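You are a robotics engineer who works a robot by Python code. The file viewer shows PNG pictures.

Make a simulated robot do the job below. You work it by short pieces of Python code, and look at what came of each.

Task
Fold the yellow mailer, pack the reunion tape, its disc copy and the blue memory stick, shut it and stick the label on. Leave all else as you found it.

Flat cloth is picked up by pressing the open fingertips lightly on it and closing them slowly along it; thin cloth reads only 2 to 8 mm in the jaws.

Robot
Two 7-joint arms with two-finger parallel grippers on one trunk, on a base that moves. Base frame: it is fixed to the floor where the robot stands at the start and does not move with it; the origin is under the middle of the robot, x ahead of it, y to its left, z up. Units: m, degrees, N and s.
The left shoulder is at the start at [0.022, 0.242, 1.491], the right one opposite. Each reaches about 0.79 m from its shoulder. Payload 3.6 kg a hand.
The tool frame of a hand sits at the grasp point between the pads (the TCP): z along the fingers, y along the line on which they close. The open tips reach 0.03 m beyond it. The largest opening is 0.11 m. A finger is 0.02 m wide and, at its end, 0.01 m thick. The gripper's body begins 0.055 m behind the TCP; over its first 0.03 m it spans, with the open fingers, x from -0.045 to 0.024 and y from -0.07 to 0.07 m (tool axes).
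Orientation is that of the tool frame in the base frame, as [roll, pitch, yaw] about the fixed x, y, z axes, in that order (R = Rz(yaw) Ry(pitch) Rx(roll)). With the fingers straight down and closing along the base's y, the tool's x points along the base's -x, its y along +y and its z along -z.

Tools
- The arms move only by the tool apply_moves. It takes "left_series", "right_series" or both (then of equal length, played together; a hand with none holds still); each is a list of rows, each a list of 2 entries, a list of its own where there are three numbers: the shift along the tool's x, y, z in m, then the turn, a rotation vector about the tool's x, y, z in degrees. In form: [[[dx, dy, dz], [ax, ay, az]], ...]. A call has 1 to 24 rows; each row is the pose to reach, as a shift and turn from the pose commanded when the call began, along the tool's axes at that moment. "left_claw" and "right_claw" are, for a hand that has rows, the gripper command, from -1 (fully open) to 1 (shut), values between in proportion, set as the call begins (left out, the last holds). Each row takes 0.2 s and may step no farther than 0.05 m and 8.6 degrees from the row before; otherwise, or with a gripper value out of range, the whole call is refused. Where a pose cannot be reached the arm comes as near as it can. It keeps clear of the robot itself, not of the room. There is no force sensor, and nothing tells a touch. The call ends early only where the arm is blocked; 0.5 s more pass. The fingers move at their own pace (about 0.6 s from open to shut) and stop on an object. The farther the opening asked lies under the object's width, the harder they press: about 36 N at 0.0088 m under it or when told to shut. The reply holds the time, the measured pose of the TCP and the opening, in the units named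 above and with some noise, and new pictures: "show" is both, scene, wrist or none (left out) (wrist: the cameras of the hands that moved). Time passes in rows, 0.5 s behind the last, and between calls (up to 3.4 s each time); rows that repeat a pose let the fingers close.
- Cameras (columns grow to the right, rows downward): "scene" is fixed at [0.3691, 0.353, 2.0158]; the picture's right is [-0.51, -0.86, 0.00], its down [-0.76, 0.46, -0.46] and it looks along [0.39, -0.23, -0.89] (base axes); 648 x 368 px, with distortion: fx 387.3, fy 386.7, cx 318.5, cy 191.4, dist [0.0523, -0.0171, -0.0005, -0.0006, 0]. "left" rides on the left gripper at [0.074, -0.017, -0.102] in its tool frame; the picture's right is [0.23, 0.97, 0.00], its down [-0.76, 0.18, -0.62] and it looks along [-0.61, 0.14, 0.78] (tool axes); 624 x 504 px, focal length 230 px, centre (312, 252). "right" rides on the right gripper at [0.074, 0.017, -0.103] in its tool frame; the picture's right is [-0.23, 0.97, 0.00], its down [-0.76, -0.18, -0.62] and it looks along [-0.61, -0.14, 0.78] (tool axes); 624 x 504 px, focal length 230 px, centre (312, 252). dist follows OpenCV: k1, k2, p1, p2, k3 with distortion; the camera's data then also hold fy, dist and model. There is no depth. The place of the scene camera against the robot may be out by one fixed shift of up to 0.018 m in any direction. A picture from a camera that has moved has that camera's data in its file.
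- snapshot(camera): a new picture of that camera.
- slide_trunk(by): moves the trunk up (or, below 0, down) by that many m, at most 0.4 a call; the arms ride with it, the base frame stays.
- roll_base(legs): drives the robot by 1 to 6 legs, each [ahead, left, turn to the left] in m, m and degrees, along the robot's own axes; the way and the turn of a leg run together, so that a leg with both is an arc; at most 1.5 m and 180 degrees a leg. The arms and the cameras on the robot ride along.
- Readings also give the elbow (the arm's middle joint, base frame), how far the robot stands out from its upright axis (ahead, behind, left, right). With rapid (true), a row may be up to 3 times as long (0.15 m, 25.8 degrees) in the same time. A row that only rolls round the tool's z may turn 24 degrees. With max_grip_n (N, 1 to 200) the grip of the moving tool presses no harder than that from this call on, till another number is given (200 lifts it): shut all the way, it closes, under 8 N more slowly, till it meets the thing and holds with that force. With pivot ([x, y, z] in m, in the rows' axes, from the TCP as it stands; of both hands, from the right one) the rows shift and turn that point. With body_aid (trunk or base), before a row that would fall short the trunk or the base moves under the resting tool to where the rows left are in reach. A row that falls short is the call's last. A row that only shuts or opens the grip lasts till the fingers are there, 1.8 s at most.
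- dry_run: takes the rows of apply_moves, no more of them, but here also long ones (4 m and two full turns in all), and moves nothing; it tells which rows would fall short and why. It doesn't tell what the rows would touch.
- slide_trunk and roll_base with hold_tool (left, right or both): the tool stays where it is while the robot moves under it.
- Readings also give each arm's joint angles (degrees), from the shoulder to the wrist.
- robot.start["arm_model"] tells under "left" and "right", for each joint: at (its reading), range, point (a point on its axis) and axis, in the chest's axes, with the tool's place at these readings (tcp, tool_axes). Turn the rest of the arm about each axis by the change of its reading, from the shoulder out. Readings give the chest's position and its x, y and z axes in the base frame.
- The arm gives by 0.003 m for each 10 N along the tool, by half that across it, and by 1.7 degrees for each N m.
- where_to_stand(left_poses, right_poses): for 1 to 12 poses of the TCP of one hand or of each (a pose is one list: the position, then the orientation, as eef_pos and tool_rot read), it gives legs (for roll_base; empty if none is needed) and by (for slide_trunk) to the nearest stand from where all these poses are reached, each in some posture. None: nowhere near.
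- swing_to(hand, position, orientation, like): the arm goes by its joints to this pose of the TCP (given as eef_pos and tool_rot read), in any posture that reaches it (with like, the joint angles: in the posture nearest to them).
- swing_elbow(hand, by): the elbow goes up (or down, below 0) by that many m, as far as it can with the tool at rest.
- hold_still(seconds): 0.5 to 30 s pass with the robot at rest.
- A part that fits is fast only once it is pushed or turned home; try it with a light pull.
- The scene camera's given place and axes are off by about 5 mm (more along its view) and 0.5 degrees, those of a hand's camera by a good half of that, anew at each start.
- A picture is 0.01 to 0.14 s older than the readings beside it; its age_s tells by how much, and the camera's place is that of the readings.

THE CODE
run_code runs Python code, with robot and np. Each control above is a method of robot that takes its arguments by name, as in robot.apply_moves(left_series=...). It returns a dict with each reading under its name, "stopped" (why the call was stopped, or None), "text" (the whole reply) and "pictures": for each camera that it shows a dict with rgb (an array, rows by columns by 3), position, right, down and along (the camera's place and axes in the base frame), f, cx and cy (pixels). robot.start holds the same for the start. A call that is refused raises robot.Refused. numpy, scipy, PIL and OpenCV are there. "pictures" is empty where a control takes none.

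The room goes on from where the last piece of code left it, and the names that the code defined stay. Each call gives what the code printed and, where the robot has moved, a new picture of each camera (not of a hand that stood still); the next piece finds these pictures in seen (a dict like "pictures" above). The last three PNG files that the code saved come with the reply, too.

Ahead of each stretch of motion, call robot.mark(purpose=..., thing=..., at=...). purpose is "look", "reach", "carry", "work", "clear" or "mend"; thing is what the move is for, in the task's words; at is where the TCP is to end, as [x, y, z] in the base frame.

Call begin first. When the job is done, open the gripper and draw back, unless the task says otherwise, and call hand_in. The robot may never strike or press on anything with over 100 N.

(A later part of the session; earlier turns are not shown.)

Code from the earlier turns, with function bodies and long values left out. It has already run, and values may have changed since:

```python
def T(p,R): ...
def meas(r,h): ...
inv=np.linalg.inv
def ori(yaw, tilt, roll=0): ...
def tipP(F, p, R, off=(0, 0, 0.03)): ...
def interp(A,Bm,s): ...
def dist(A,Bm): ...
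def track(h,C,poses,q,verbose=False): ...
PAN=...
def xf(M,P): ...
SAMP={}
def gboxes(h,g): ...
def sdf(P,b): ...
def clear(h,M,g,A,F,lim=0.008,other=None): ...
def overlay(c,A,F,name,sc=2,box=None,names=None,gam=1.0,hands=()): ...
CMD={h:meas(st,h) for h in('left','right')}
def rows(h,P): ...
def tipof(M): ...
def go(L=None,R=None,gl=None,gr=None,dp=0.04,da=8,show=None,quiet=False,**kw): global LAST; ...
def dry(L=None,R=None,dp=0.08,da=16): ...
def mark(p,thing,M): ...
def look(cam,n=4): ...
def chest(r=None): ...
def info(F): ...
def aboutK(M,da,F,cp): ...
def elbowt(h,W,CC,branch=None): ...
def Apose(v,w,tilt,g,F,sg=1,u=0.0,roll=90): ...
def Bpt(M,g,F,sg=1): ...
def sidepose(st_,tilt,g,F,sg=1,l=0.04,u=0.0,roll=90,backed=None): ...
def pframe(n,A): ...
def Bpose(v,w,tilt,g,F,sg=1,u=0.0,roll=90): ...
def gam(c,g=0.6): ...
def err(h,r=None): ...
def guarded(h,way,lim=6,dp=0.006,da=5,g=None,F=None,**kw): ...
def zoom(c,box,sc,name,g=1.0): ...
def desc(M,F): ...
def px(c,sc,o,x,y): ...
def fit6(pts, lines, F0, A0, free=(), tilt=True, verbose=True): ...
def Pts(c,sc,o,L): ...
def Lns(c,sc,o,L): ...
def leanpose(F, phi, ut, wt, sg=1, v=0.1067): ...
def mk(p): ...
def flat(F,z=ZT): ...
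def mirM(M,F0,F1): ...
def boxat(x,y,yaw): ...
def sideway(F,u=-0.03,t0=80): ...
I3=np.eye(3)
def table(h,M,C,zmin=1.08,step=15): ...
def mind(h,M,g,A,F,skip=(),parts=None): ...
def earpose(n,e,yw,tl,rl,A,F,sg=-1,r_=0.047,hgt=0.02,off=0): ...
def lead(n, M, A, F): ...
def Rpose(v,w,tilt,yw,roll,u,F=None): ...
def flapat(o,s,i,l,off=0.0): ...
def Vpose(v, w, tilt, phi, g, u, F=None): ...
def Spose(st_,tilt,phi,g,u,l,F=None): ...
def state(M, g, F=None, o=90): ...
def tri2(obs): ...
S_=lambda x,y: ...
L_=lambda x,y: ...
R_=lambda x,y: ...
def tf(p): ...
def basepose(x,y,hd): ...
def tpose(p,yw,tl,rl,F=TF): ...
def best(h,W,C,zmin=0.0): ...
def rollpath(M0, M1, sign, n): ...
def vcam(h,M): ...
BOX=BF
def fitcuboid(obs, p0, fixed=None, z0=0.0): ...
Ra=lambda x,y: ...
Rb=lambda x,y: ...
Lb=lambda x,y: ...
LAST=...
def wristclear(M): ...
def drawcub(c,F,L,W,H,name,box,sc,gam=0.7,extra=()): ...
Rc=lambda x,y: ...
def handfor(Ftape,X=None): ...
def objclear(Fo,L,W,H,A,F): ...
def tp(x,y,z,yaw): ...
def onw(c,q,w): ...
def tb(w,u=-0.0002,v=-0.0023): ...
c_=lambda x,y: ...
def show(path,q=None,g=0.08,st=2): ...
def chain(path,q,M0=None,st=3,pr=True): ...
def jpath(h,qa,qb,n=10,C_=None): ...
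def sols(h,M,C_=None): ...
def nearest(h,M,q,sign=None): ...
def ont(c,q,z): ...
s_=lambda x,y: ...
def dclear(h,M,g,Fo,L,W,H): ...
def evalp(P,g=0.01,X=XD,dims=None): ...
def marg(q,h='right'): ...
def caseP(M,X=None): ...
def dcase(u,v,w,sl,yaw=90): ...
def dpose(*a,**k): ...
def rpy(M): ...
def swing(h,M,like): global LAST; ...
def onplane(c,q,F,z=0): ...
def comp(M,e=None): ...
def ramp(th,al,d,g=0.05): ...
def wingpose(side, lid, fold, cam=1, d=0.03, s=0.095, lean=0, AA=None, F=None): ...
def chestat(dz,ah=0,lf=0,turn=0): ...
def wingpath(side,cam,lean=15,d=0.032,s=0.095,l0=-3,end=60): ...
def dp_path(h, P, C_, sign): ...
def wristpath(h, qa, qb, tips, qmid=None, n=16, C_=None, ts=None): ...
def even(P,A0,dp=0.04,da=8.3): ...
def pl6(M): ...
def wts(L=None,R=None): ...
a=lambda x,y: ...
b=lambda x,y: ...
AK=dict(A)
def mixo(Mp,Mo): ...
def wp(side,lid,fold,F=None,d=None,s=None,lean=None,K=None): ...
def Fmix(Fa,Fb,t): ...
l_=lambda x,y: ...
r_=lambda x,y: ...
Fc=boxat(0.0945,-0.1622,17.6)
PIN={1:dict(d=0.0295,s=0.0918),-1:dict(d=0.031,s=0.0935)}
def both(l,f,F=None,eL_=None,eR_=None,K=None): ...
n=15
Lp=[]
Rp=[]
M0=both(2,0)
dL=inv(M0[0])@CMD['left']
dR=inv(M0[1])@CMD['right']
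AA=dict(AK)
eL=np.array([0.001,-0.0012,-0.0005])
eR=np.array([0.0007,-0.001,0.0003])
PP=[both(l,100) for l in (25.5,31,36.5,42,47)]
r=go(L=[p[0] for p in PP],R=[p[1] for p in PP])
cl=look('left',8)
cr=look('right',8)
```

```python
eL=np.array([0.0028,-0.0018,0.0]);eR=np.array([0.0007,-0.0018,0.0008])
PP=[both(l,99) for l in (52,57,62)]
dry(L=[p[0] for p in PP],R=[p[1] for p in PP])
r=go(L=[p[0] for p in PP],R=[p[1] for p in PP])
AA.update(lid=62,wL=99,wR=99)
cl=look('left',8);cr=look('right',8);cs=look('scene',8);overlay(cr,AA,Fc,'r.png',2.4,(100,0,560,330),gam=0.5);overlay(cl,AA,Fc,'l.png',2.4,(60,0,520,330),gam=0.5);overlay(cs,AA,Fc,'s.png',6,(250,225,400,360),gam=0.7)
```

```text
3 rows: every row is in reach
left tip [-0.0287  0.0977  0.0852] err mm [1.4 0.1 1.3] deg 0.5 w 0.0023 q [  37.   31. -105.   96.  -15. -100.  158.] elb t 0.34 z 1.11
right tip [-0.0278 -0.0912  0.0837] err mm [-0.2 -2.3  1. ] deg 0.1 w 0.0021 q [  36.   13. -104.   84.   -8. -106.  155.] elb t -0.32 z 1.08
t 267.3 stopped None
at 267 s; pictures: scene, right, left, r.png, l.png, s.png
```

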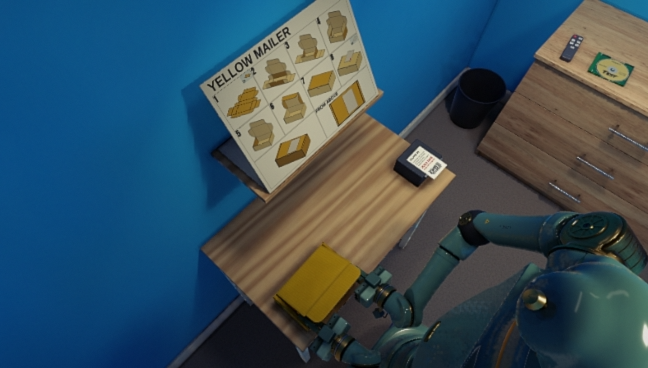

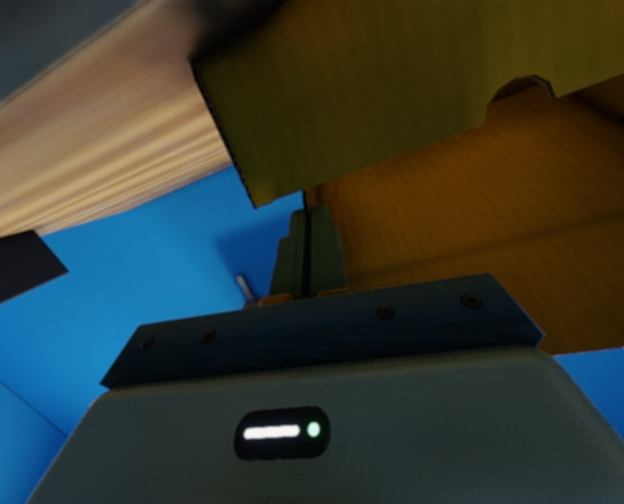

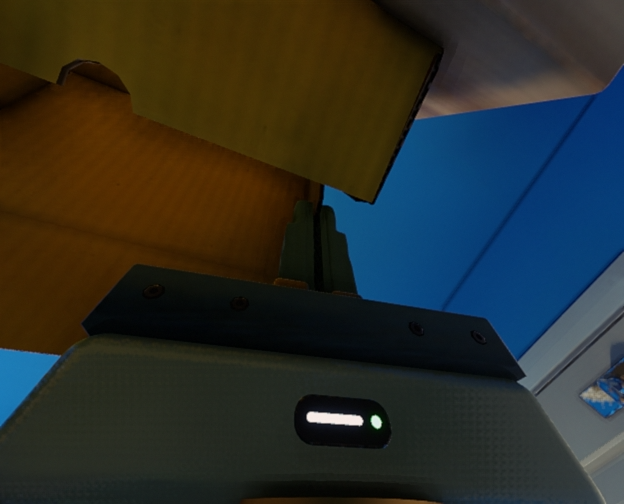

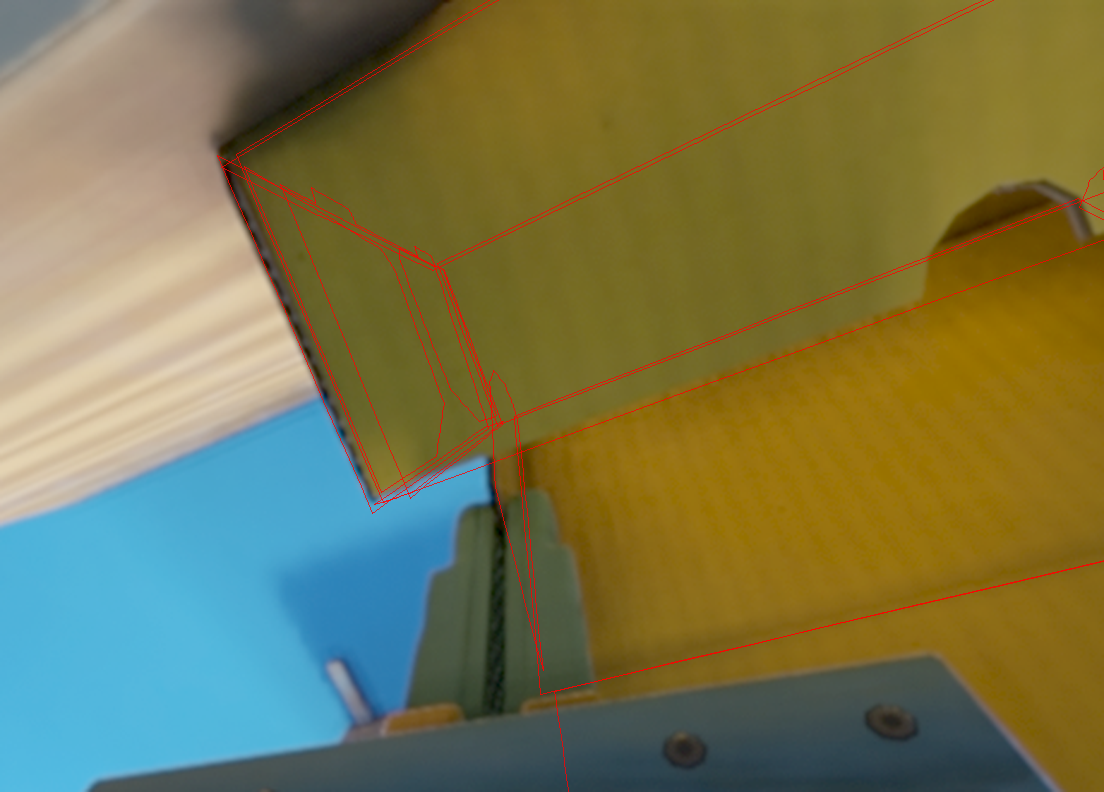

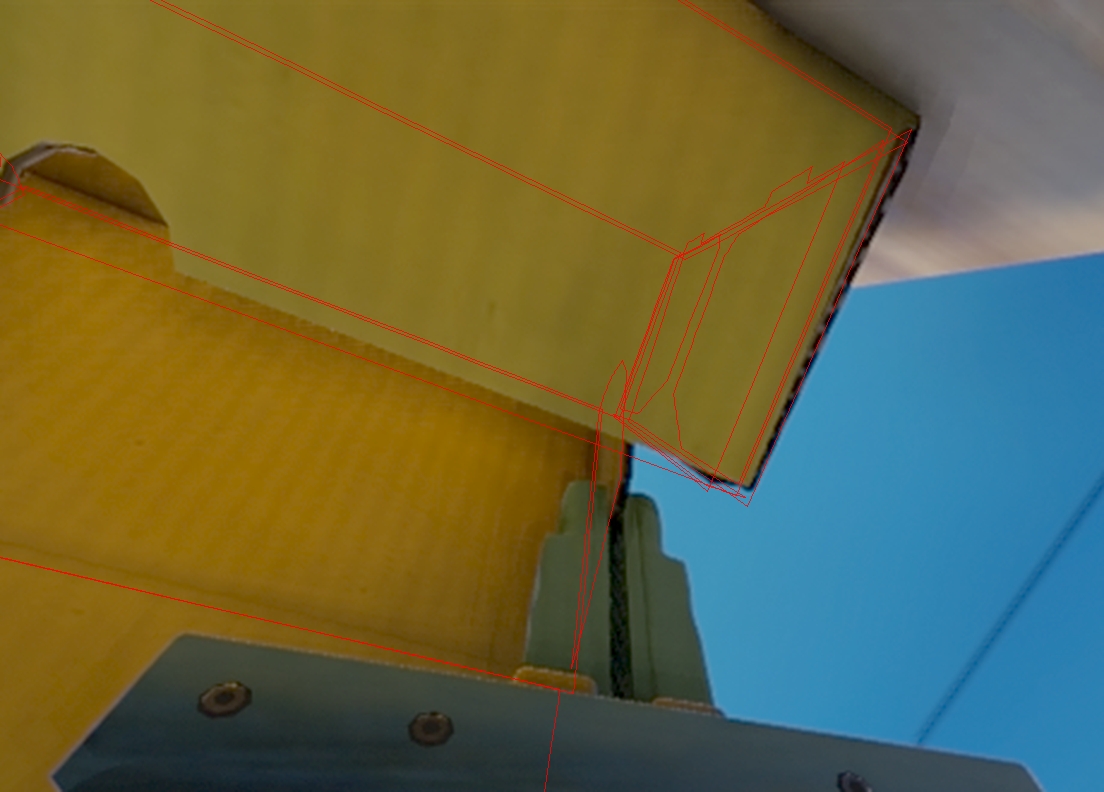

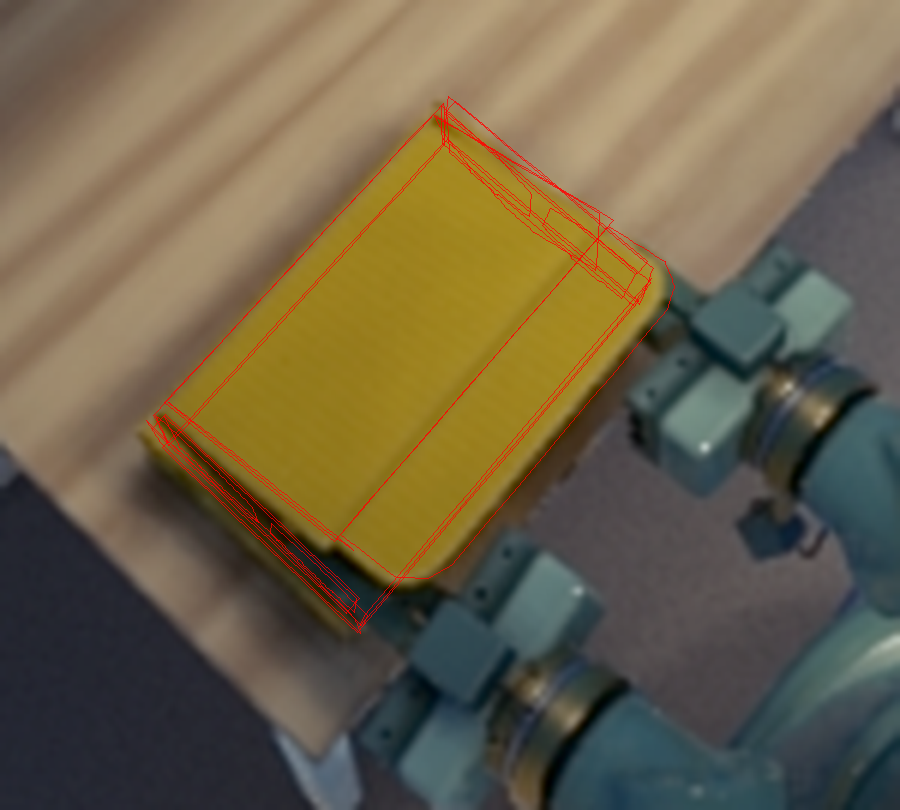

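```python
C=chest();BOX0=BOX.copy();BOX=T([0,0,-0.001],I3)@Fc;Bi=inv(BOX);A=dict(AK);A.update(lid=62,wL=91,wR=91,tuck=0)
def oriz(hd,tl,camhd):
    # tool leaning by tl towards hd, camera side facing camhd
    z=ori(hd,tl,0)[:,2];x=np.array([np.cos(np.radians(camhd)),np.sin(np.radians(camhd)),0]);x-=z*(x@z);x/=np.linalg.norm(x);return np.c_[x,np.cross(z,x),z]
def settle(h,p,R,g,dirn,gap=0.001,AA=None,names=None):
    # slide the hand along dirn until its fingers are gap from the box
    p=np.array(p,float)
    for it in range(12):
        M=tipP(BOX,p,R);d=min(sdf(xf(inv(M)@BOX@pframe(n,AA or A),SAMP[n]),b).min()-0.0012 for n in (names or PAN) for k,b in gboxes(h,g).items() if k[:3] in('tip','fin'))
        p+=np.array(dirn)*(d-gap)
    return tipP(BOX,p,R),p
for v0 in (0.05,0.07):
  for hd,tl,ch in((-90,25,90),(-70,25,70),(-60,25,60),(-50,25,55),(-60,32,60),(-45,30,50)):
    M,p=settle('left',[0.1,v0,0.04],oriz(hd,tl,ch),0.0,[-1,0,0])
    print(v0,hd,tl,ch,p.round(3),best('left',M,C),clear('left',M,0.0,A,BOX,lim=0.02))
```

```text
0.05 -90 25 90 [0.086 0.05  0.04 ] d 0.59 | + mg 36 [56, 13, -73, 38, -111, 69, 84] elb [-0.07, 0.07, 0.37] | - mg 36 [56, 13, -73, 38, 107, -69, -58] elb [-0.07, 0.07, 0.37] ['K/fin- 1', 'lid/fin- 1', 'lid/body 14', 'wL/body 14']
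0.05 -70 25 70 [0.09 0.05 0.04] d 0.56 | + mg 44 [58, 21, -85, 53, -107, 53, 78] elb [-0.07, 0.1, 0.37] | - mg 44 [58, 21, -85, 53, 101, -53, -74] elb [-0.07, 0.1, 0.37] ['K/fin- 1', 'lid/fin- 1', 'lid/body 2', 'wL/body 3']
0.05 -60 25 60 [0.095 0.05  0.04 ] d 0.56 | + mg 45 [58, 22, -86, 57, -114, 50, 76] elb [-0.08, 0.11, 0.37] | - mg 45 [58, 22, -86, 57, 92, -50, -78] elb [-0.08, 0.11, 0.37] ['K/fin- 1', 'lid/body -3', 'wL/body -1']
0.05 -50 25 55 [0.097 0.05  0.04 ] d 0.55 | + mg 45 [62, 22, -97, 61, -115, 42, 85] elb [-0.07, 0.11, 0.39] | - mg 46 [57, 23, -86, 61, 82, -48, -74] elb [-0.08, 0.11, 0.37] ['K/fin- 1', 'lid/body -7', 'wL/body -4']
0.05 -60 32 60 [0.097 0.05  0.04 ] d 0.55 | + mg 47 [56, 24, -86, 58, -105, 41, 70] elb [-0.09, 0.12, 0.37] | - mg 47 [56, 24, -86, 58, 96, -41, -88] elb [-0.09, 0.12, 0.37] ['K/fin- 1', 'lid/body -9', 'wL/body -9', 'oL/body 17', 'sL/body 16', 'iL/body 19']
0.05 -45 30 50 [0.1  0.05 0.04] d 0.54 | + mg 44 [61, 25, -98, 64, -120, 35, 89] elb [-0.07, 0.12, 0.38] | - mg 48 [55, 25, -87, 64, 74, -41, -76] elb [-0.09, 0.12, 0.37] ['K/fin- 1', 'lid/body -14', 'wL/body -12', 'oL/body 16', 'sL/body 15', 'iL/body 16']
0.07 -90 25 90 [0.086 0.07  0.04 ] d 0.59 | + mg 37 [53, 15, -63, 39, -120, 74, 80] elb [-0.08, 0.07, 0.36] | - mg 37 [53, 15, -63, 39, 101, -74, -58] elb [-0.08, 0.07, 0.36] ['K/fin- 1', 'lid/fin- 1', 'eKL/fin- 14', 'wL/fin- 7', 'oL/fin- 18', 'sL/fin- 11', 'iL/fin- 12']
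0.07 -70 25 70 [0.09 0.07 0.04] d 0.56 | + mg 46 [58, 23, -86, 54, -105, 53, 76] elb [-0.08, 0.12, 0.38] | - mg 46 [58, 23, -86, 54, 103, -53, -76] elb [-0.08, 0.12, 0.38] ['K/fin- 1', 'lid/fin- 1', 'lid/body 4', 'eKL/fin- 12', 'wL/body 4', 'oL/fin- 14', 'sL/fin- 11', 'iL/fin- 12']
0.07 -60 25 60 [0.095 0.07  0.04 ] d 0.55 | + mg 47 [58, 24, -86, 58, -111, 49, 74] elb [-0.08, 0.12, 0.37] | - mg 47 [58, 24, -86, 58, 94, -49, -80] elb [-0.08, 0.12, 0.37] ['K/fin- 1', 'lid/body -3', 'eKL/fin- 15', 'wL/body -3', 'oL/fin- 17', 'sL/fin- 15', 'iL/fin- 16']
0.07 -50 25 55 [0.097 0.07  0.04 ] d 0.54 | + mg 48 [63, 25, -98, 62, -112, 41, 83] elb [-0.07, 0.13, 0.39] | - mg 48 [57, 25, -87, 62, 84, -47, -76] elb [-0.08, 0.13, 0.37] ['K/fin- 1', 'lid/body -6', 'eKL/fin- 16', 'wL/body -6', 'oL/fin- 18', 'sL/fin- 16', 'iL/fin- 17']
0.07 -60 32 60 [0.097 0.07  0.04 ] d 0.55 | + mg 50 [56, 27, -86, 59, -102, 41, 67] elb [-0.09, 0.13, 0.37] | - mg 50 [56, 27, -86, 59, 99, -41, -92] elb [-0.09, 0.13, 0.37] ['K/fin- 1', 'lid/body -2', 'eKL/fin- 13', 'wL/body -2', 'oL/fin- 13', 'sL/fin- 12', 'iL/fin- 13']
0.07 -45 30 50 [0.1  0.07 0.04] d 0.54 | + mg 47 [61, 27, -98, 65, -117, 34, 86] elb [-0.08, 0.14, 0.39] | - mg 50 [56, 27, -87, 65, 77, -40, -79] elb [-0.09, 0.14, 0.37] ['K/fin- 1', 'lid/body -7', 'eKL/fin- 16', 'wL/body -7', 'oL/body 17', 'sL/fin- 14', 'sL/body 16', 'iL/fin- 15', 'iL/body 17']
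at 267 s; pictures: none, as the robot has not moved
```

```python
_gb=gboxes
def gboxes(h,g):
    G=_gb(h,g);G['body']=np.array(((-.025,.024),(-.07,.07),(-.085,-.055)));G['block']=np.array(((-.045,-.02),(-.024,.024),(-.10,-.055)));G['body2']=np.array(((-.028,.03),(-.06,.06),(-.135,-.085)));return G
RB=oriz(-72,24,76);BS,pB=settle('left',[0.1,0.068,0.042],RB,0.0,[-1,0,0]);print(pB,clear('left',BS,0.0,A,BOX,lim=0.02))
M0=CMD['left'];out=M0@T([0,0,-0.032],I3);Rb=BOX[:3,:3].T
k1=tipP(BOX,[-0.062,0.128,0.098],Rb@wp(1,58,88,BOX)[:3,:3]);k2=tipP(BOX,[-0.04,0.15,0.10],Rb@wp(1,32,72,BOX,lean=14)[:3,:3]);k3=tipP(BOX,[0.03,0.155,0.095],Rb@wp(1,12,35,BOX,lean=18)[:3,:3])
k4=tipP(BOX,[0.095,0.125,0.075],oriz(-72,24,85));k5=tipP(BOX,pB+[0.010,0.012,0.006],RB);k6=tipP(BOX,pB+[0.006,0,0],RB)
PLb=even([out,k1,k2,k3,k4,k5,k6],M0,0.025,8.3);print(len(PLb))
Q,w=track('left',C,PLb,LAST['left_joint angles']);print(w)
for M,q in zip(PLb,Q): print(desc(M,BOX)[:46],q.round(),clear('left',M,0.012,A,BOX,lim=0.01))
print(robot.dry_run(left_series=rows('left',PLb[-24:] if len(PLb)>24 else PLb))['text'])
```

```text
[0.0865 0.068  0.042 ] ['K/fin- 1', 'lid/fin- 1', 'lid/body 8', 'eKL/fin- 14', 'wL/fin- 7', 'wL/body 8', 'oL/fin- 17', 'sL/fin- 11', 'iL/fin- 11']
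19
0.00020047332379851977
tip [-0.052  0.094  0.09 ] tilt 74 head 2 xaxi [  35.   33. -105.  100.  -16. -103.  157.] ['wL/tip+ 5']
tip [-0.06   0.11   0.095] tilt 73 head 1 xaxi [  37.   37. -107.  105.  -15. -103.  152.] []
tip [-0.06   0.129  0.098] tilt 69 head -1 xax [  42.   42. -111.  109.  -13.  -98.  145.] []
tip [-0.054  0.135  0.098] tilt 62 head -3 xax [  48.   45. -114.  113.   -7.  -91.  137.] []
tip [-0.048  0.141  0.099] tilt 55 head -4 xax [  54.   47. -116.  116.    1.  -84.  129.] []
tip [-0.043  0.147  0.1  ] tilt 47 head -6 xax [  61.   48. -118.  118.   10.  -77.  119.] []
tip [-0.032  0.15   0.099] tilt 42 head -9 xax [  68.   49. -121.  117.   16.  -68.  109.] []
tip [-0.018  0.151  0.098] tilt 39 head -14 xa [  75.   48. -125.  114.   19.  -57.   98.] []
tip [-0.004  0.152  0.097] tilt 35 head -20 xa [  82.   46. -131.  110.   24.  -46.   88.] []
tip [0.01  0.153 0.096] tilt 31 head -26 xaxis [  89.   41. -138.  105.   29.  -35.   77.] []
tip [0.024 0.154 0.095] tilt 27 head -33 xaxis [  94.   36. -145.   99.   38.  -23.   63.] []
tip [0.038 0.151 0.093] tilt 25 head -40 xaxis [  94.   33. -145.   93.   58.  -17.   35.] []
tip [0.051 0.145 0.089] tilt 25 head -48 xaxis [  93.   31. -144.   87.   87.  -13.   -3.] []
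tip [0.065 0.139 0.084] tilt 25 head -55 xaxis [  85.   35. -129.   80.  107.  -25.  -33.] []
tip [0.078 0.133 0.08 ] tilt 25 head -62 xaxis [  79.   34. -120.   72.  117.  -34.  -51.] []
tip [0.091 0.127 0.076] tilt 24 head -70 xaxis [  75.   31. -113.   62.  124.  -43.  -65.] []
tip [0.095 0.11  0.066] tilt 24 head -72 xaxis [  72.   27. -111.   57.  126.  -45.  -71.] ['K/tip- 9', 'lid/tip- 9', 'oL/tip- 10']
tip [0.096 0.089 0.054] tilt 24 head -72 xaxis [  70.   23. -110.   54.  125.  -44.  -75.] ['K/tip- 6', 'lid/tip- 7']
tip [0.093 0.068 0.042] tilt 24 head -72 xaxis [  69.   20. -110.   52.  124.  -43.  -76.] ['K/fin- 0', 'lid/fin- 0', 'wL/fin- 6', 'sL/fin- 10']
every row is in reach
at 267 s; pictures: scene
```

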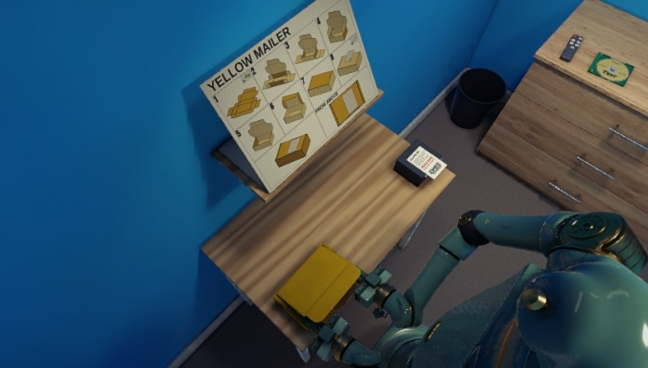

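```python
BS,pB=settle('left',[0.1,0.068,0.042],RB,0.012,[-1,0,0]);print(pB,clear('left',BS,0.012,A,BOX,lim=0.012))
k1=tipP(BOX,[-0.062,0.128,0.10],Rb@wp(1,55,96,BOX)[:3,:3]);k2=tipP(BOX,[-0.05,0.152,0.115],Rb@wp(1,18,88,BOX,lean=12)[:3,:3]);k3=tipP(BOX,[0.0,0.16,0.11],Rb@wp(1,3,45,BOX,lean=14)[:3,:3])
k4=tipP(BOX,[0.095,0.13,0.08],oriz(-76,22,88));k5=tipP(BOX,pB+[0.014,0.014,0.008],RB);k6=tipP(BOX,pB+[0.007,0,0],RB)
PLb=even([out,k1,k2,k3,k4,k5,k6],M0,0.025,8.3);print(len(PLb))
Q,w=track('left',C,PLb,LAST['left_joint angles']);print(w)
for M,q in zip(PLb,Q): print(desc(M,BOX)[:46],q.round(),clear('left',M,0.012,A,BOX,lim=0.01))
print(robot.dry_run(left_series=rows('left',PLb[-24:] if len(PLb)>24 else PLb))['text'])
def tuckfinger(lid,phi,e,gam,v,hd=15,g=0.0,AA=None,F=None,roll=0):
    # fingertip's lower edge on the tuck's outer face at e from the crease; backed off along the normal if another edge would dig in
    AA=dict(A if AA is None else AA);AA.update(lid=lid,tuck=phi);F=BOX if F is None else F
    G=F@pframe('tuck',AA);R=F[:3,:3]@ori(hd,90-gam,roll);hy=g/2+0.008
    cs_=np.array([[sx*0.01,sy*hy,0.03] for sx in(-1,1) for sy in(-1,1)])@R.T
    p=xf(G,[0.262+e,v,-0.0012])[0]-R@np.array([0.01,0,0.03]);n=G[:3,2]
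    p-=n*max(((p+c-G[:3,3])@n)+0.0012 for c in cs_)
    return T(p,R),AA
TK=[(62,0,42),(62,15,42),(62,30,42),(62,45,40),(62,60,38),(62,75,35),(63,90,32),(66,104,30),(72,99,30)]
RPt=[tuckfinger(l,p,0.044,gm,0.02)[0] for l,p,gm in TK]
for (l,p,gm),M in zip(TK,RPt): print(l,p,desc(M,BOX)[:46],clear('right',M,0.0,tuckfinger(l,p,0.044,gm,0.02)[1],BOX,lim=0.008,other=('left',BS,0.012)))
M1=CMD['right'];r1=M1@T([0,0,-0.032],I3);r2=tipP(BOX,[-0.065,-0.13,0.105],ori(4,68,0));r3=tipP(BOX,[-0.085,-0.12,0.17],ori(12,52,0));r4=tipP(BOX,[-0.082,-0.05,0.185],ori(15,48,0));r5=T(RPt[0][:3,3]+[0,0,0.012],RPt[0][:3,:3])
chain([r1,r2,r3,r4,r5]+RPt,LAST['right_joint angles'],st=3);print(robot.dry_run(right_series=rows('right',[r1,r2,r3,r4,r5]+RPt))['text'])
```

```text
[0.0935 0.068  0.042 ] ['K/fin- 1', 'lid/fin- 1', 'lid/body 11', 'wL/fin- 6', 'wL/body 12', 'sL/fin- 10', 'iL/fin- 11']
22
2.5784855069380975e-05
tip [-0.052  0.094  0.09 ] tilt 74 head 2 xaxi [  35.   33. -105.  100.  -16. -103.  157.] ['wL/tip+ 5']
tip [-0.06   0.11   0.096] tilt 71 head 2 xaxi [  36.   37. -106.  106.  -13. -102.  154.] []
tip [-0.061  0.129  0.101] tilt 66 head 1 xaxi [  40.   42. -107.  112.   -9.  -99.  149.] []
tip [-0.058  0.134  0.103] tilt 58 head 1 xaxi [  45.   45. -107.  116.    1.  -93.  142.] []
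tip [-0.055  0.139  0.106] tilt 50 head -0 xax [  50.   48. -107.  120.   11.  -89.  134.] []
tip [-0.053  0.144  0.109] tilt 42 head -1 xax [  56.   49. -107.  121.   23.  -84.  126.] []
tip [-0.051  0.149  0.113] tilt 34 head -1 xax [  61.   50. -107.  121.   36.  -80.  118.] []
tip [-0.046  0.152  0.115] tilt 28 head -3 xax [  66.   51. -107.  119.   45.  -75.  107.] []
tip [-0.037  0.153  0.114] tilt 25 head -9 xax [  69.   51. -109.  117.   49.  -68.   94.] []
tip [-0.028  0.155  0.113] tilt 23 head -16 xa [  72.   51. -110.  113.   55.  -62.   80.] []
tip [-0.019  0.156  0.112] tilt 20 head -23 xa [  75.   50. -112.  109.   62.  -57.   65.] []
tip [-0.01   0.158  0.111] tilt 18 head -31 xa [  78.   49. -113.  105.   70.  -54.   50.] []
tip [-0.001  0.16   0.11 ] tilt 15 head -40 xa [  79.   47. -113.  100.   80.  -53.   34.] []
tip [0.015 0.155 0.105] tilt 16 head -47 xaxis [  78.   45. -112.   95.   85.  -50.   19.] []
tip [0.031 0.15  0.1  ] tilt 18 head -53 xaxis [  77.   43. -111.   89.   90.  -48.    4.] []
tip [0.048 0.145 0.095] tilt 19 head -59 xaxis [  75.   41. -108.   83.   97.  -48.  -12.] []
tip [0.064 0.14  0.09 ] tilt 20 head -65 xaxis [  72.   38. -104.   76.  104.  -50.  -28.] []
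tip [0.08  0.135 0.085] tilt 21 head -71 xaxis [  70.   35. -100.   67.  110.  -53.  -44.] []
tip [0.095 0.129 0.08 ] tilt 22 head -76 xaxis [ 67.  30. -95.  58. 116. -58. -58.] []
tip [0.101 0.109 0.067] tilt 23 head -74 xaxis [ 65.  26. -94.  54. 115. -56. -65.] []
tip [0.106 0.088 0.054] tilt 24 head -72 xaxis [ 64.  22. -93.  49. 114. -54. -73.] []
tip [0.1   0.068 0.042] tilt 24 head -72 xaxis [ 62.  20. -93.  48. 112. -52. -74.] ['K/fin- 6', 'lid/fin- 6']
every row is in reach
62 0 tip [-0.077  0.022  0.157] tilt 48 head 15 xax ['tuck/tip+ -1']
62 15 tip [-0.082  0.022  0.146] tilt 48 head 15 xax ['tuck/tip- -1']
62 30 tip [-0.084  0.022  0.134] tilt 48 head 15 xax ['tuck/tip- -2']
62 45 tip [-0.083  0.022  0.124] tilt 50 head 15 xax ['tuck/tip- -2']
62 60 tip [-0.079  0.022  0.114] tilt 52 head 15 xax ['tuck/tip- -2']
62 75 tip [-0.073  0.021  0.105] tilt 55 head 15 xax ['tuck/tip- -2']
63 90 tip [-0.066  0.021  0.096] tilt 58 head 15 xax ['tuck/tip- -2']
66 104 tip [-0.063  0.021  0.086] tilt 60 head 15 xax ['tuck/tip- -1']
72 99 tip [-0.067  0.021  0.073] tilt 60 head 15 xax ['F/tip- 3', 'tuck/tip- -1']
23 worst 0.0
   [ 0.052 -0.254  0.088] [  35.   13. -104.   86.   -8. -108.  155.]
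   [ 0.033 -0.28   0.102] [  38.   22. -108.  100.   -5. -108.  147.]
   [ 0.018 -0.287  0.15 ] [  48.   30. -107.  121.   12. -106.  132.]
   [ 0.013 -0.237  0.182] [  51.   24. -100.  124.   30. -110.  125.]
   [ 0.016 -0.165  0.177] [  51.   11.  -98.  113.   34. -111.  123.]
   [ 0.012 -0.142  0.148] [  49.    6. -101.  105.   31. -107.  124.]
   [ 0.015 -0.142  0.116] [  48.    6. -106.   99.   21. -101.  128.]
   [ 0.032 -0.142  0.088] [  47.    4. -112.   89.    9.  -95.  134.]
   [ 0.027 -0.142  0.075] [  46.    3. -114.   87.    7.  -94.  135.]
every row is in reach
at 267 s; pictures: scene
```

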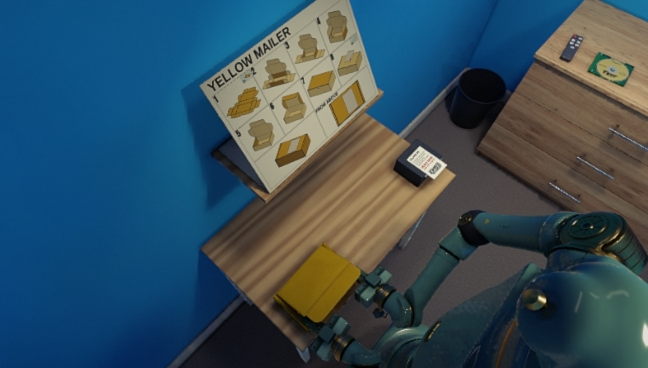

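```python
mark('reach','yellow mailer back wall',BS)
r=go(L=[CMD['left']]+PLb,gl=0.012,da=8.55,max_grip_n=200)
cl=look('left',8);overlay(cl,A,BOX,'l.png',2,(0,0,520,400),gam=0.6)
```

```text
left tip [0.1031 0.0661 0.0412] err mm [ 2.6 -1.9 -0.8] deg 0.2 w 0.0124 q [ 62.  19. -93.  47. 112. -52. -74.] elb t 0.28 z 1.19
right tip [-0.0303 -0.0909  0.0832] err mm [-1.9  0.4  1.5] deg 0.8 w 0.0022 q [  36.   13. -104.   85.   -8. -106.  154.] elb t -0.32 z 1.09
t 272.6 stopped None
at 273 s; pictures: scene, left, l.png
```

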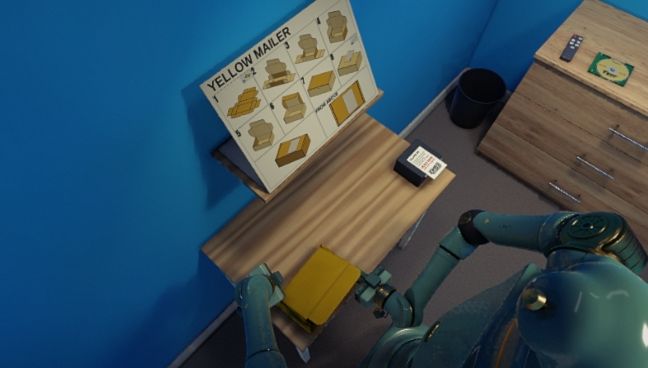

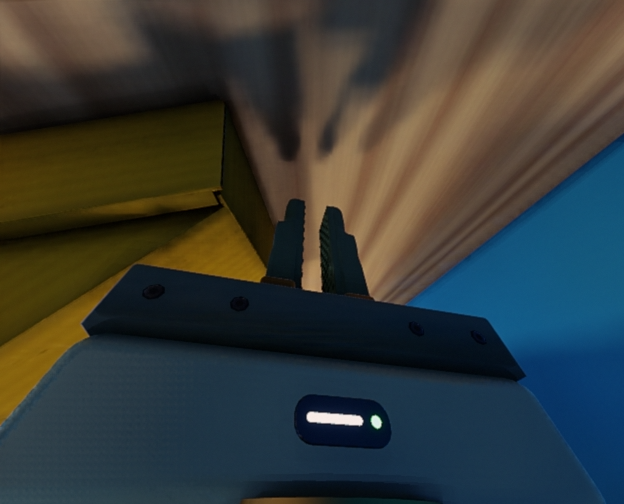

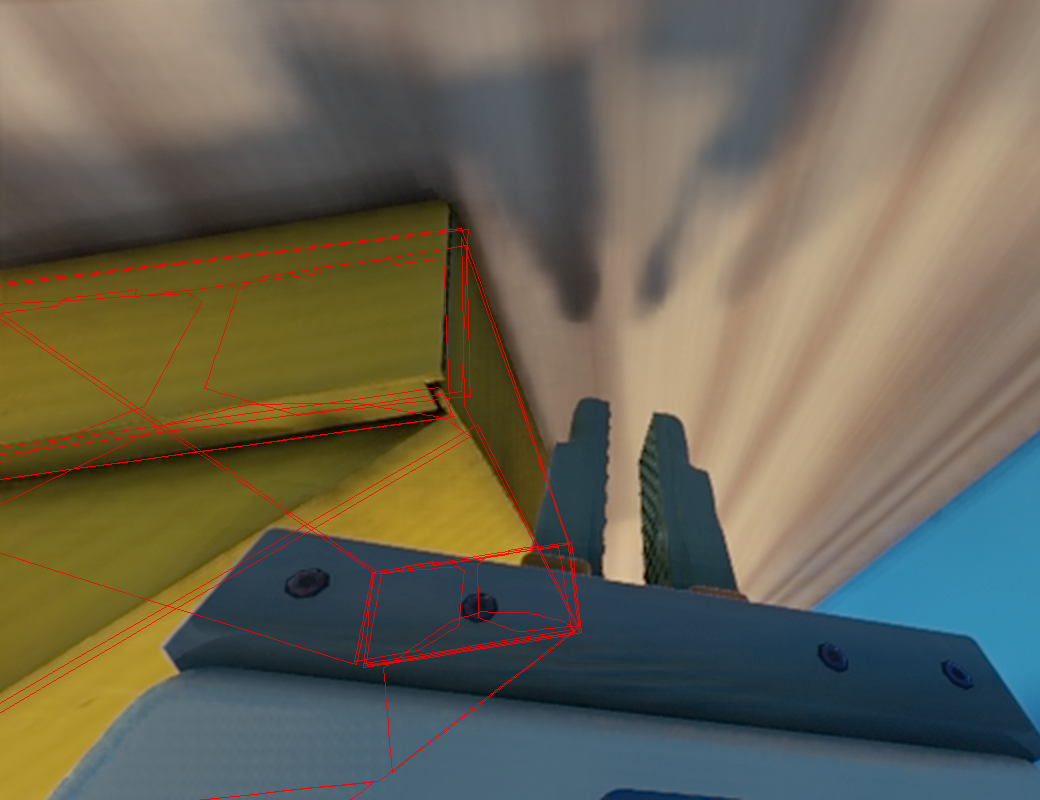

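```python
cr=look('right',8);cs=look('scene',10)
zoom(cl,(0,70,320,370),3.2,'l.png',0.5);overlay(cr,A,BOX,'r.png',2.2,(140,0,624,360),gam=0.5);overlay(cs,A,BOX,'s.png',7,(260,230,390,350),gam=0.7)
```

```text
at 273 s; pictures: l.png, r.png, s.png
```

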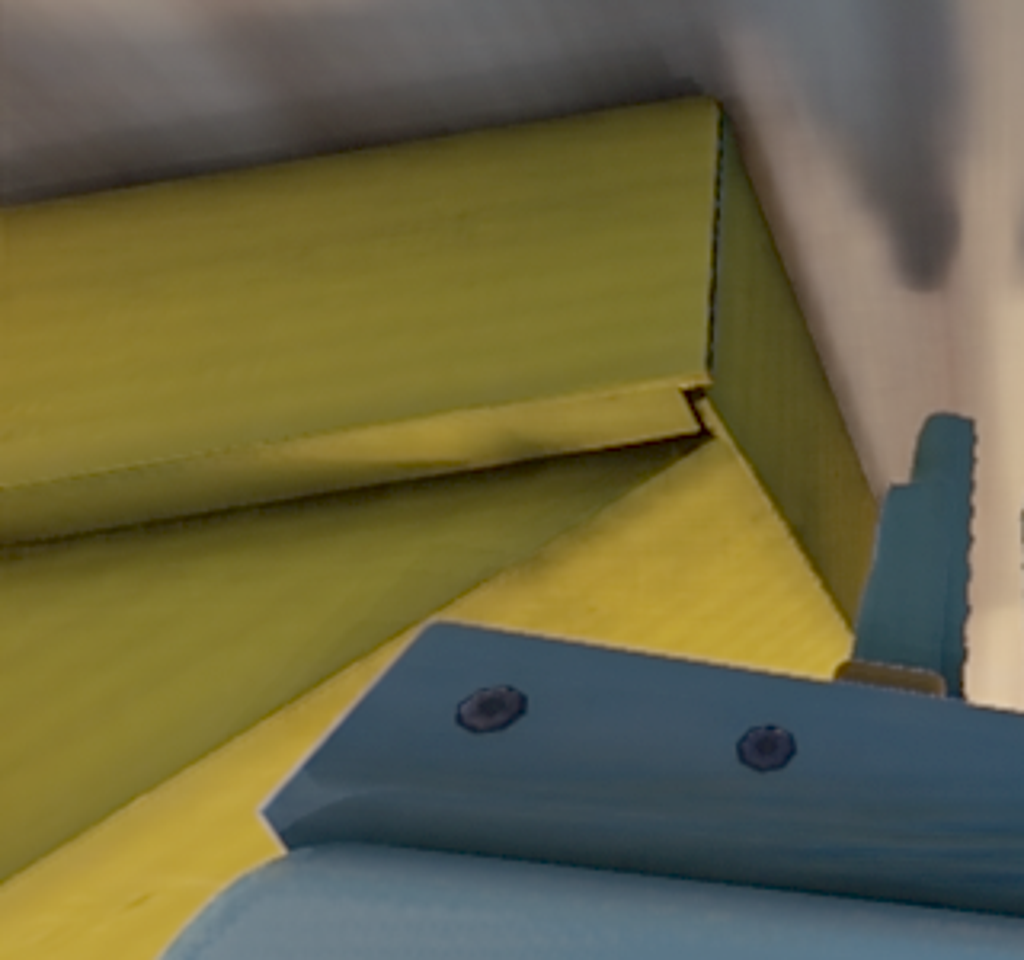

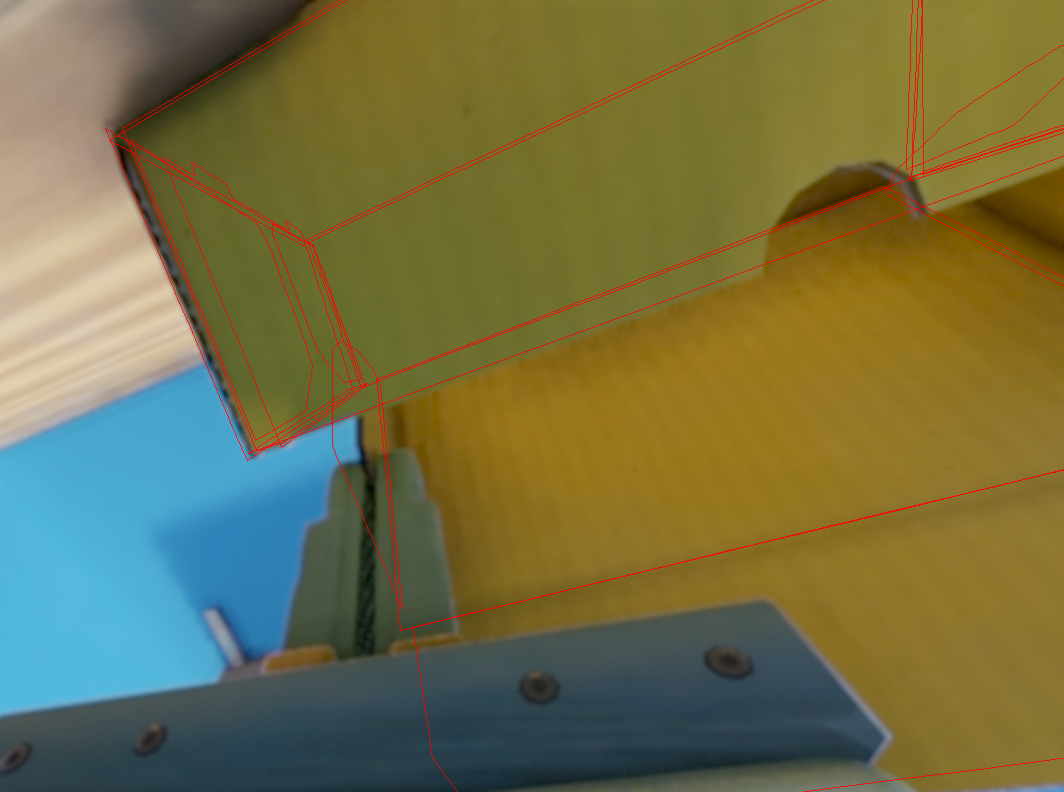

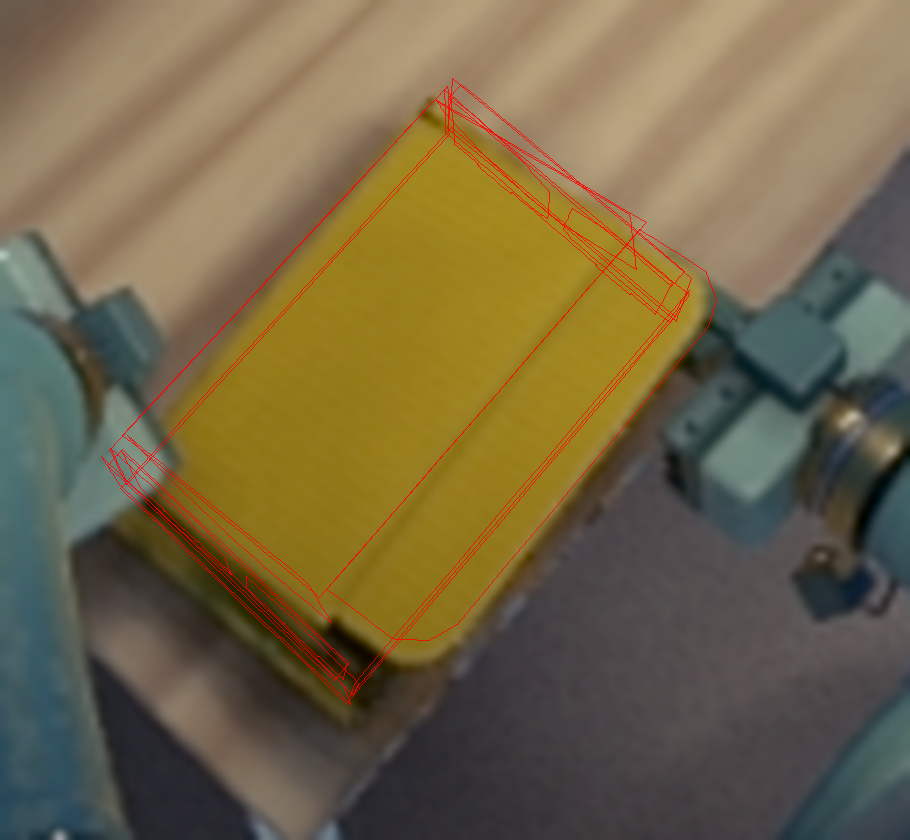

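```python
l_=lambda x,y:px(cl,3.2,(0,70),x,y);r_=lambda x,y:px(cr,2.2,(140,0),x,y)
def leftfit(cl,d):
    l_=lambda x,y:px(cl,3.2,(0,70),x,y)
    pts=[(cl,l_(*d[0]),'oL',(0.0685,0.11,-0.0012)),(cl,l_(*d[1]),'oL',(0.0685,0.173,-0.0012)),(cl,l_(*d[2]),'sL',(0.064,0.183,-0.0012))]
    lns=[(cl,l_(*d[3]),'oL',(-0.06,0.11,-0.0012),(0.06,0.11,-0.0012)),(cl,l_(*d[4]),'oL',(-0.06,0.173,-0.0012),(0.06,0.173,-0.0012)),(cl,l_(*d[5]),'lid',(0.14,0.099,-0.0012),(0.25,0.099,-0.0012)),(cl,l_(*d[6]),'lid',(0.14,0.099,-0.0012),(0.25,0.099,-0.0012)),
         (cl,l_(*d[7]),'K',(0.067,0.1,-0.0012),(0.067,-0.1,-0.0012)),(cl,l_(*d[8]),'K',(0.13,0.1,-0.0012),(0.13,-0.1,-0.0012))]
    return pts,lns
pL,lL=leftfit(cl,[(718,98),(707,380),(697,433),(10,208),(10,486),(10,878),(430,618),(876,500),(850,622)])
pR=[(cr,r_(116,137),'oR',(-0.0685,-0.11,-0.0012)),(cr,r_(256,455),'oR',(-0.0685,-0.173,-0.0012))]
lR=[(cr,r_(300,15),'F',(-0.067,-0.1,-0.0012),(-0.067,0.1,-0.0012)),(cr,r_(420,400),'F',(-0.1285,-0.1,-0.0012),(-0.1285,0.1,-0.0012)),(cr,r_(1055,168),'F',(-0.1285,-0.1,-0.0012),(-0.1285,0.1,-0.0012)),(cr,r_(500,612),'lid',(0.262,-0.09,0.001),(0.262,0.09,0.001)),(cr,r_(1040,487),'lid',(0.262,-0.09,0.001),(0.262,0.09,0.001))]
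Fa,Aa=fit6(pL,lL,BOX,A,free=('lid','K'),tilt=True);info(Fa)
Fb,Ab=fit6(pL+pR,lL+lR,BOX,A,free=('lid','K','F'),tilt=True);info(Fb)
Fb,Ab=fit6(pL+pR,lL+lR,BOX,A,free=('lid','K','F'),tilt=False);info(Fb)
```

```text
shift mm [ 2.1  4.  -5.1] yaw/rx/ry [ 2.32  2.31 -0.38] {'lid': 61.5, 'K': 90.1} res [ 0.4 -0.3 -1.5 -1.2  1.4  0.5 -0.2 -0.3 -0.8  1.4 -0.4 -0.4]
yaw 19.9 centre in table frame [ 0.0966 -0.1581 -0.0028]
shift mm [-0.3  3.7  0.3] yaw/rx/ry [1.3  0.12 0.51] {'lid': 59.9, 'K': 89.8, 'F': 84.2} res [ 0.6  2.6 -1.2 -3.2  1.1 -0.4  1.5 -1.2  0.1  1.9 -0.6  1.6  1.2  2.3 -5.  -3.5 -3.6  2.9  0.5  2.2  0.7]
yaw 18.9 centre in table frame [ 0.0942 -0.1585  0.0026]
shift mm [0.5 3.5 0. ] yaw/rx/ry [ 1.49 -0.    0.  ] {'lid': 59.5, 'K': 89.7, 'F': 85.2} res [ 1.4  2.7 -1.7 -3.1  0.7 -0.3  1.3 -1.6 -0.8  0.6 -0.5  2.1  1.2  2.3 -4.1 -3.4 -3.   5.3  2.7  2.2  0.7]
yaw 19.1 centre in table frame [ 0.0949 -0.1587  0.0023]
at 273 s; pictures: none, as the robot has not moved
```

```python
BOXl=Fa;BOX=Fb;Bi=inv(BOX);A.update(lid=60,K=89.7,F=85)
def gapto(h,M,g,F,AA,names): return min((sdf(xf(inv(M)@F@pframe(n,AA),SAMP[n]),b).min()-0.0012,n,k) for n in names for k,b in gboxes(h,g).items() if k[:3] in('tip','fin'))
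gp=gapto('left',meas(LAST,'left'),0.012,Fa,Aa,('K','lid'));print(gp)
BS=T(CMD['left'][:3,3]-BOX[:3,0]*(gp[0]-0.0005),CMD['left'][:3,:3])
mark('clear','yellow mailer lid wings',CMD['right'])
r=go(L=[CMD['left'],BS,BS],R=[CMD['right']]*3,gr=0.014,max_grip_n=200)
cl=look('left',6);cr=look('right',6);overlay(cl,Aa,Fa,'l.png',3,(0,70,360,370),gam=0.5);overlay(cr,A,BOX,'r.png',2.2,(140,0,624,360),gam=0.5)
```

```text
(np.float64(0.011064117058216931), 'K', 'fin-')
left tip [0.0948 0.0578 0.04  ] err mm [ 3.7 -4.1 -2. ] deg 0.3 w 0.0124 q [ 62.  21. -95.  52. 110. -50. -71.] elb t 0.29 z 1.20
right tip [-0.0327 -0.0939  0.0829] err mm [-1.4  0.1  1.2] deg 0.4 w 0.0142 q [  36.   13. -104.   84.   -8. -106.  154.] elb t -0.32 z 1.08
t 273.8 stopped None
at 274 s; pictures: scene, right, left, l.png, r.png
```

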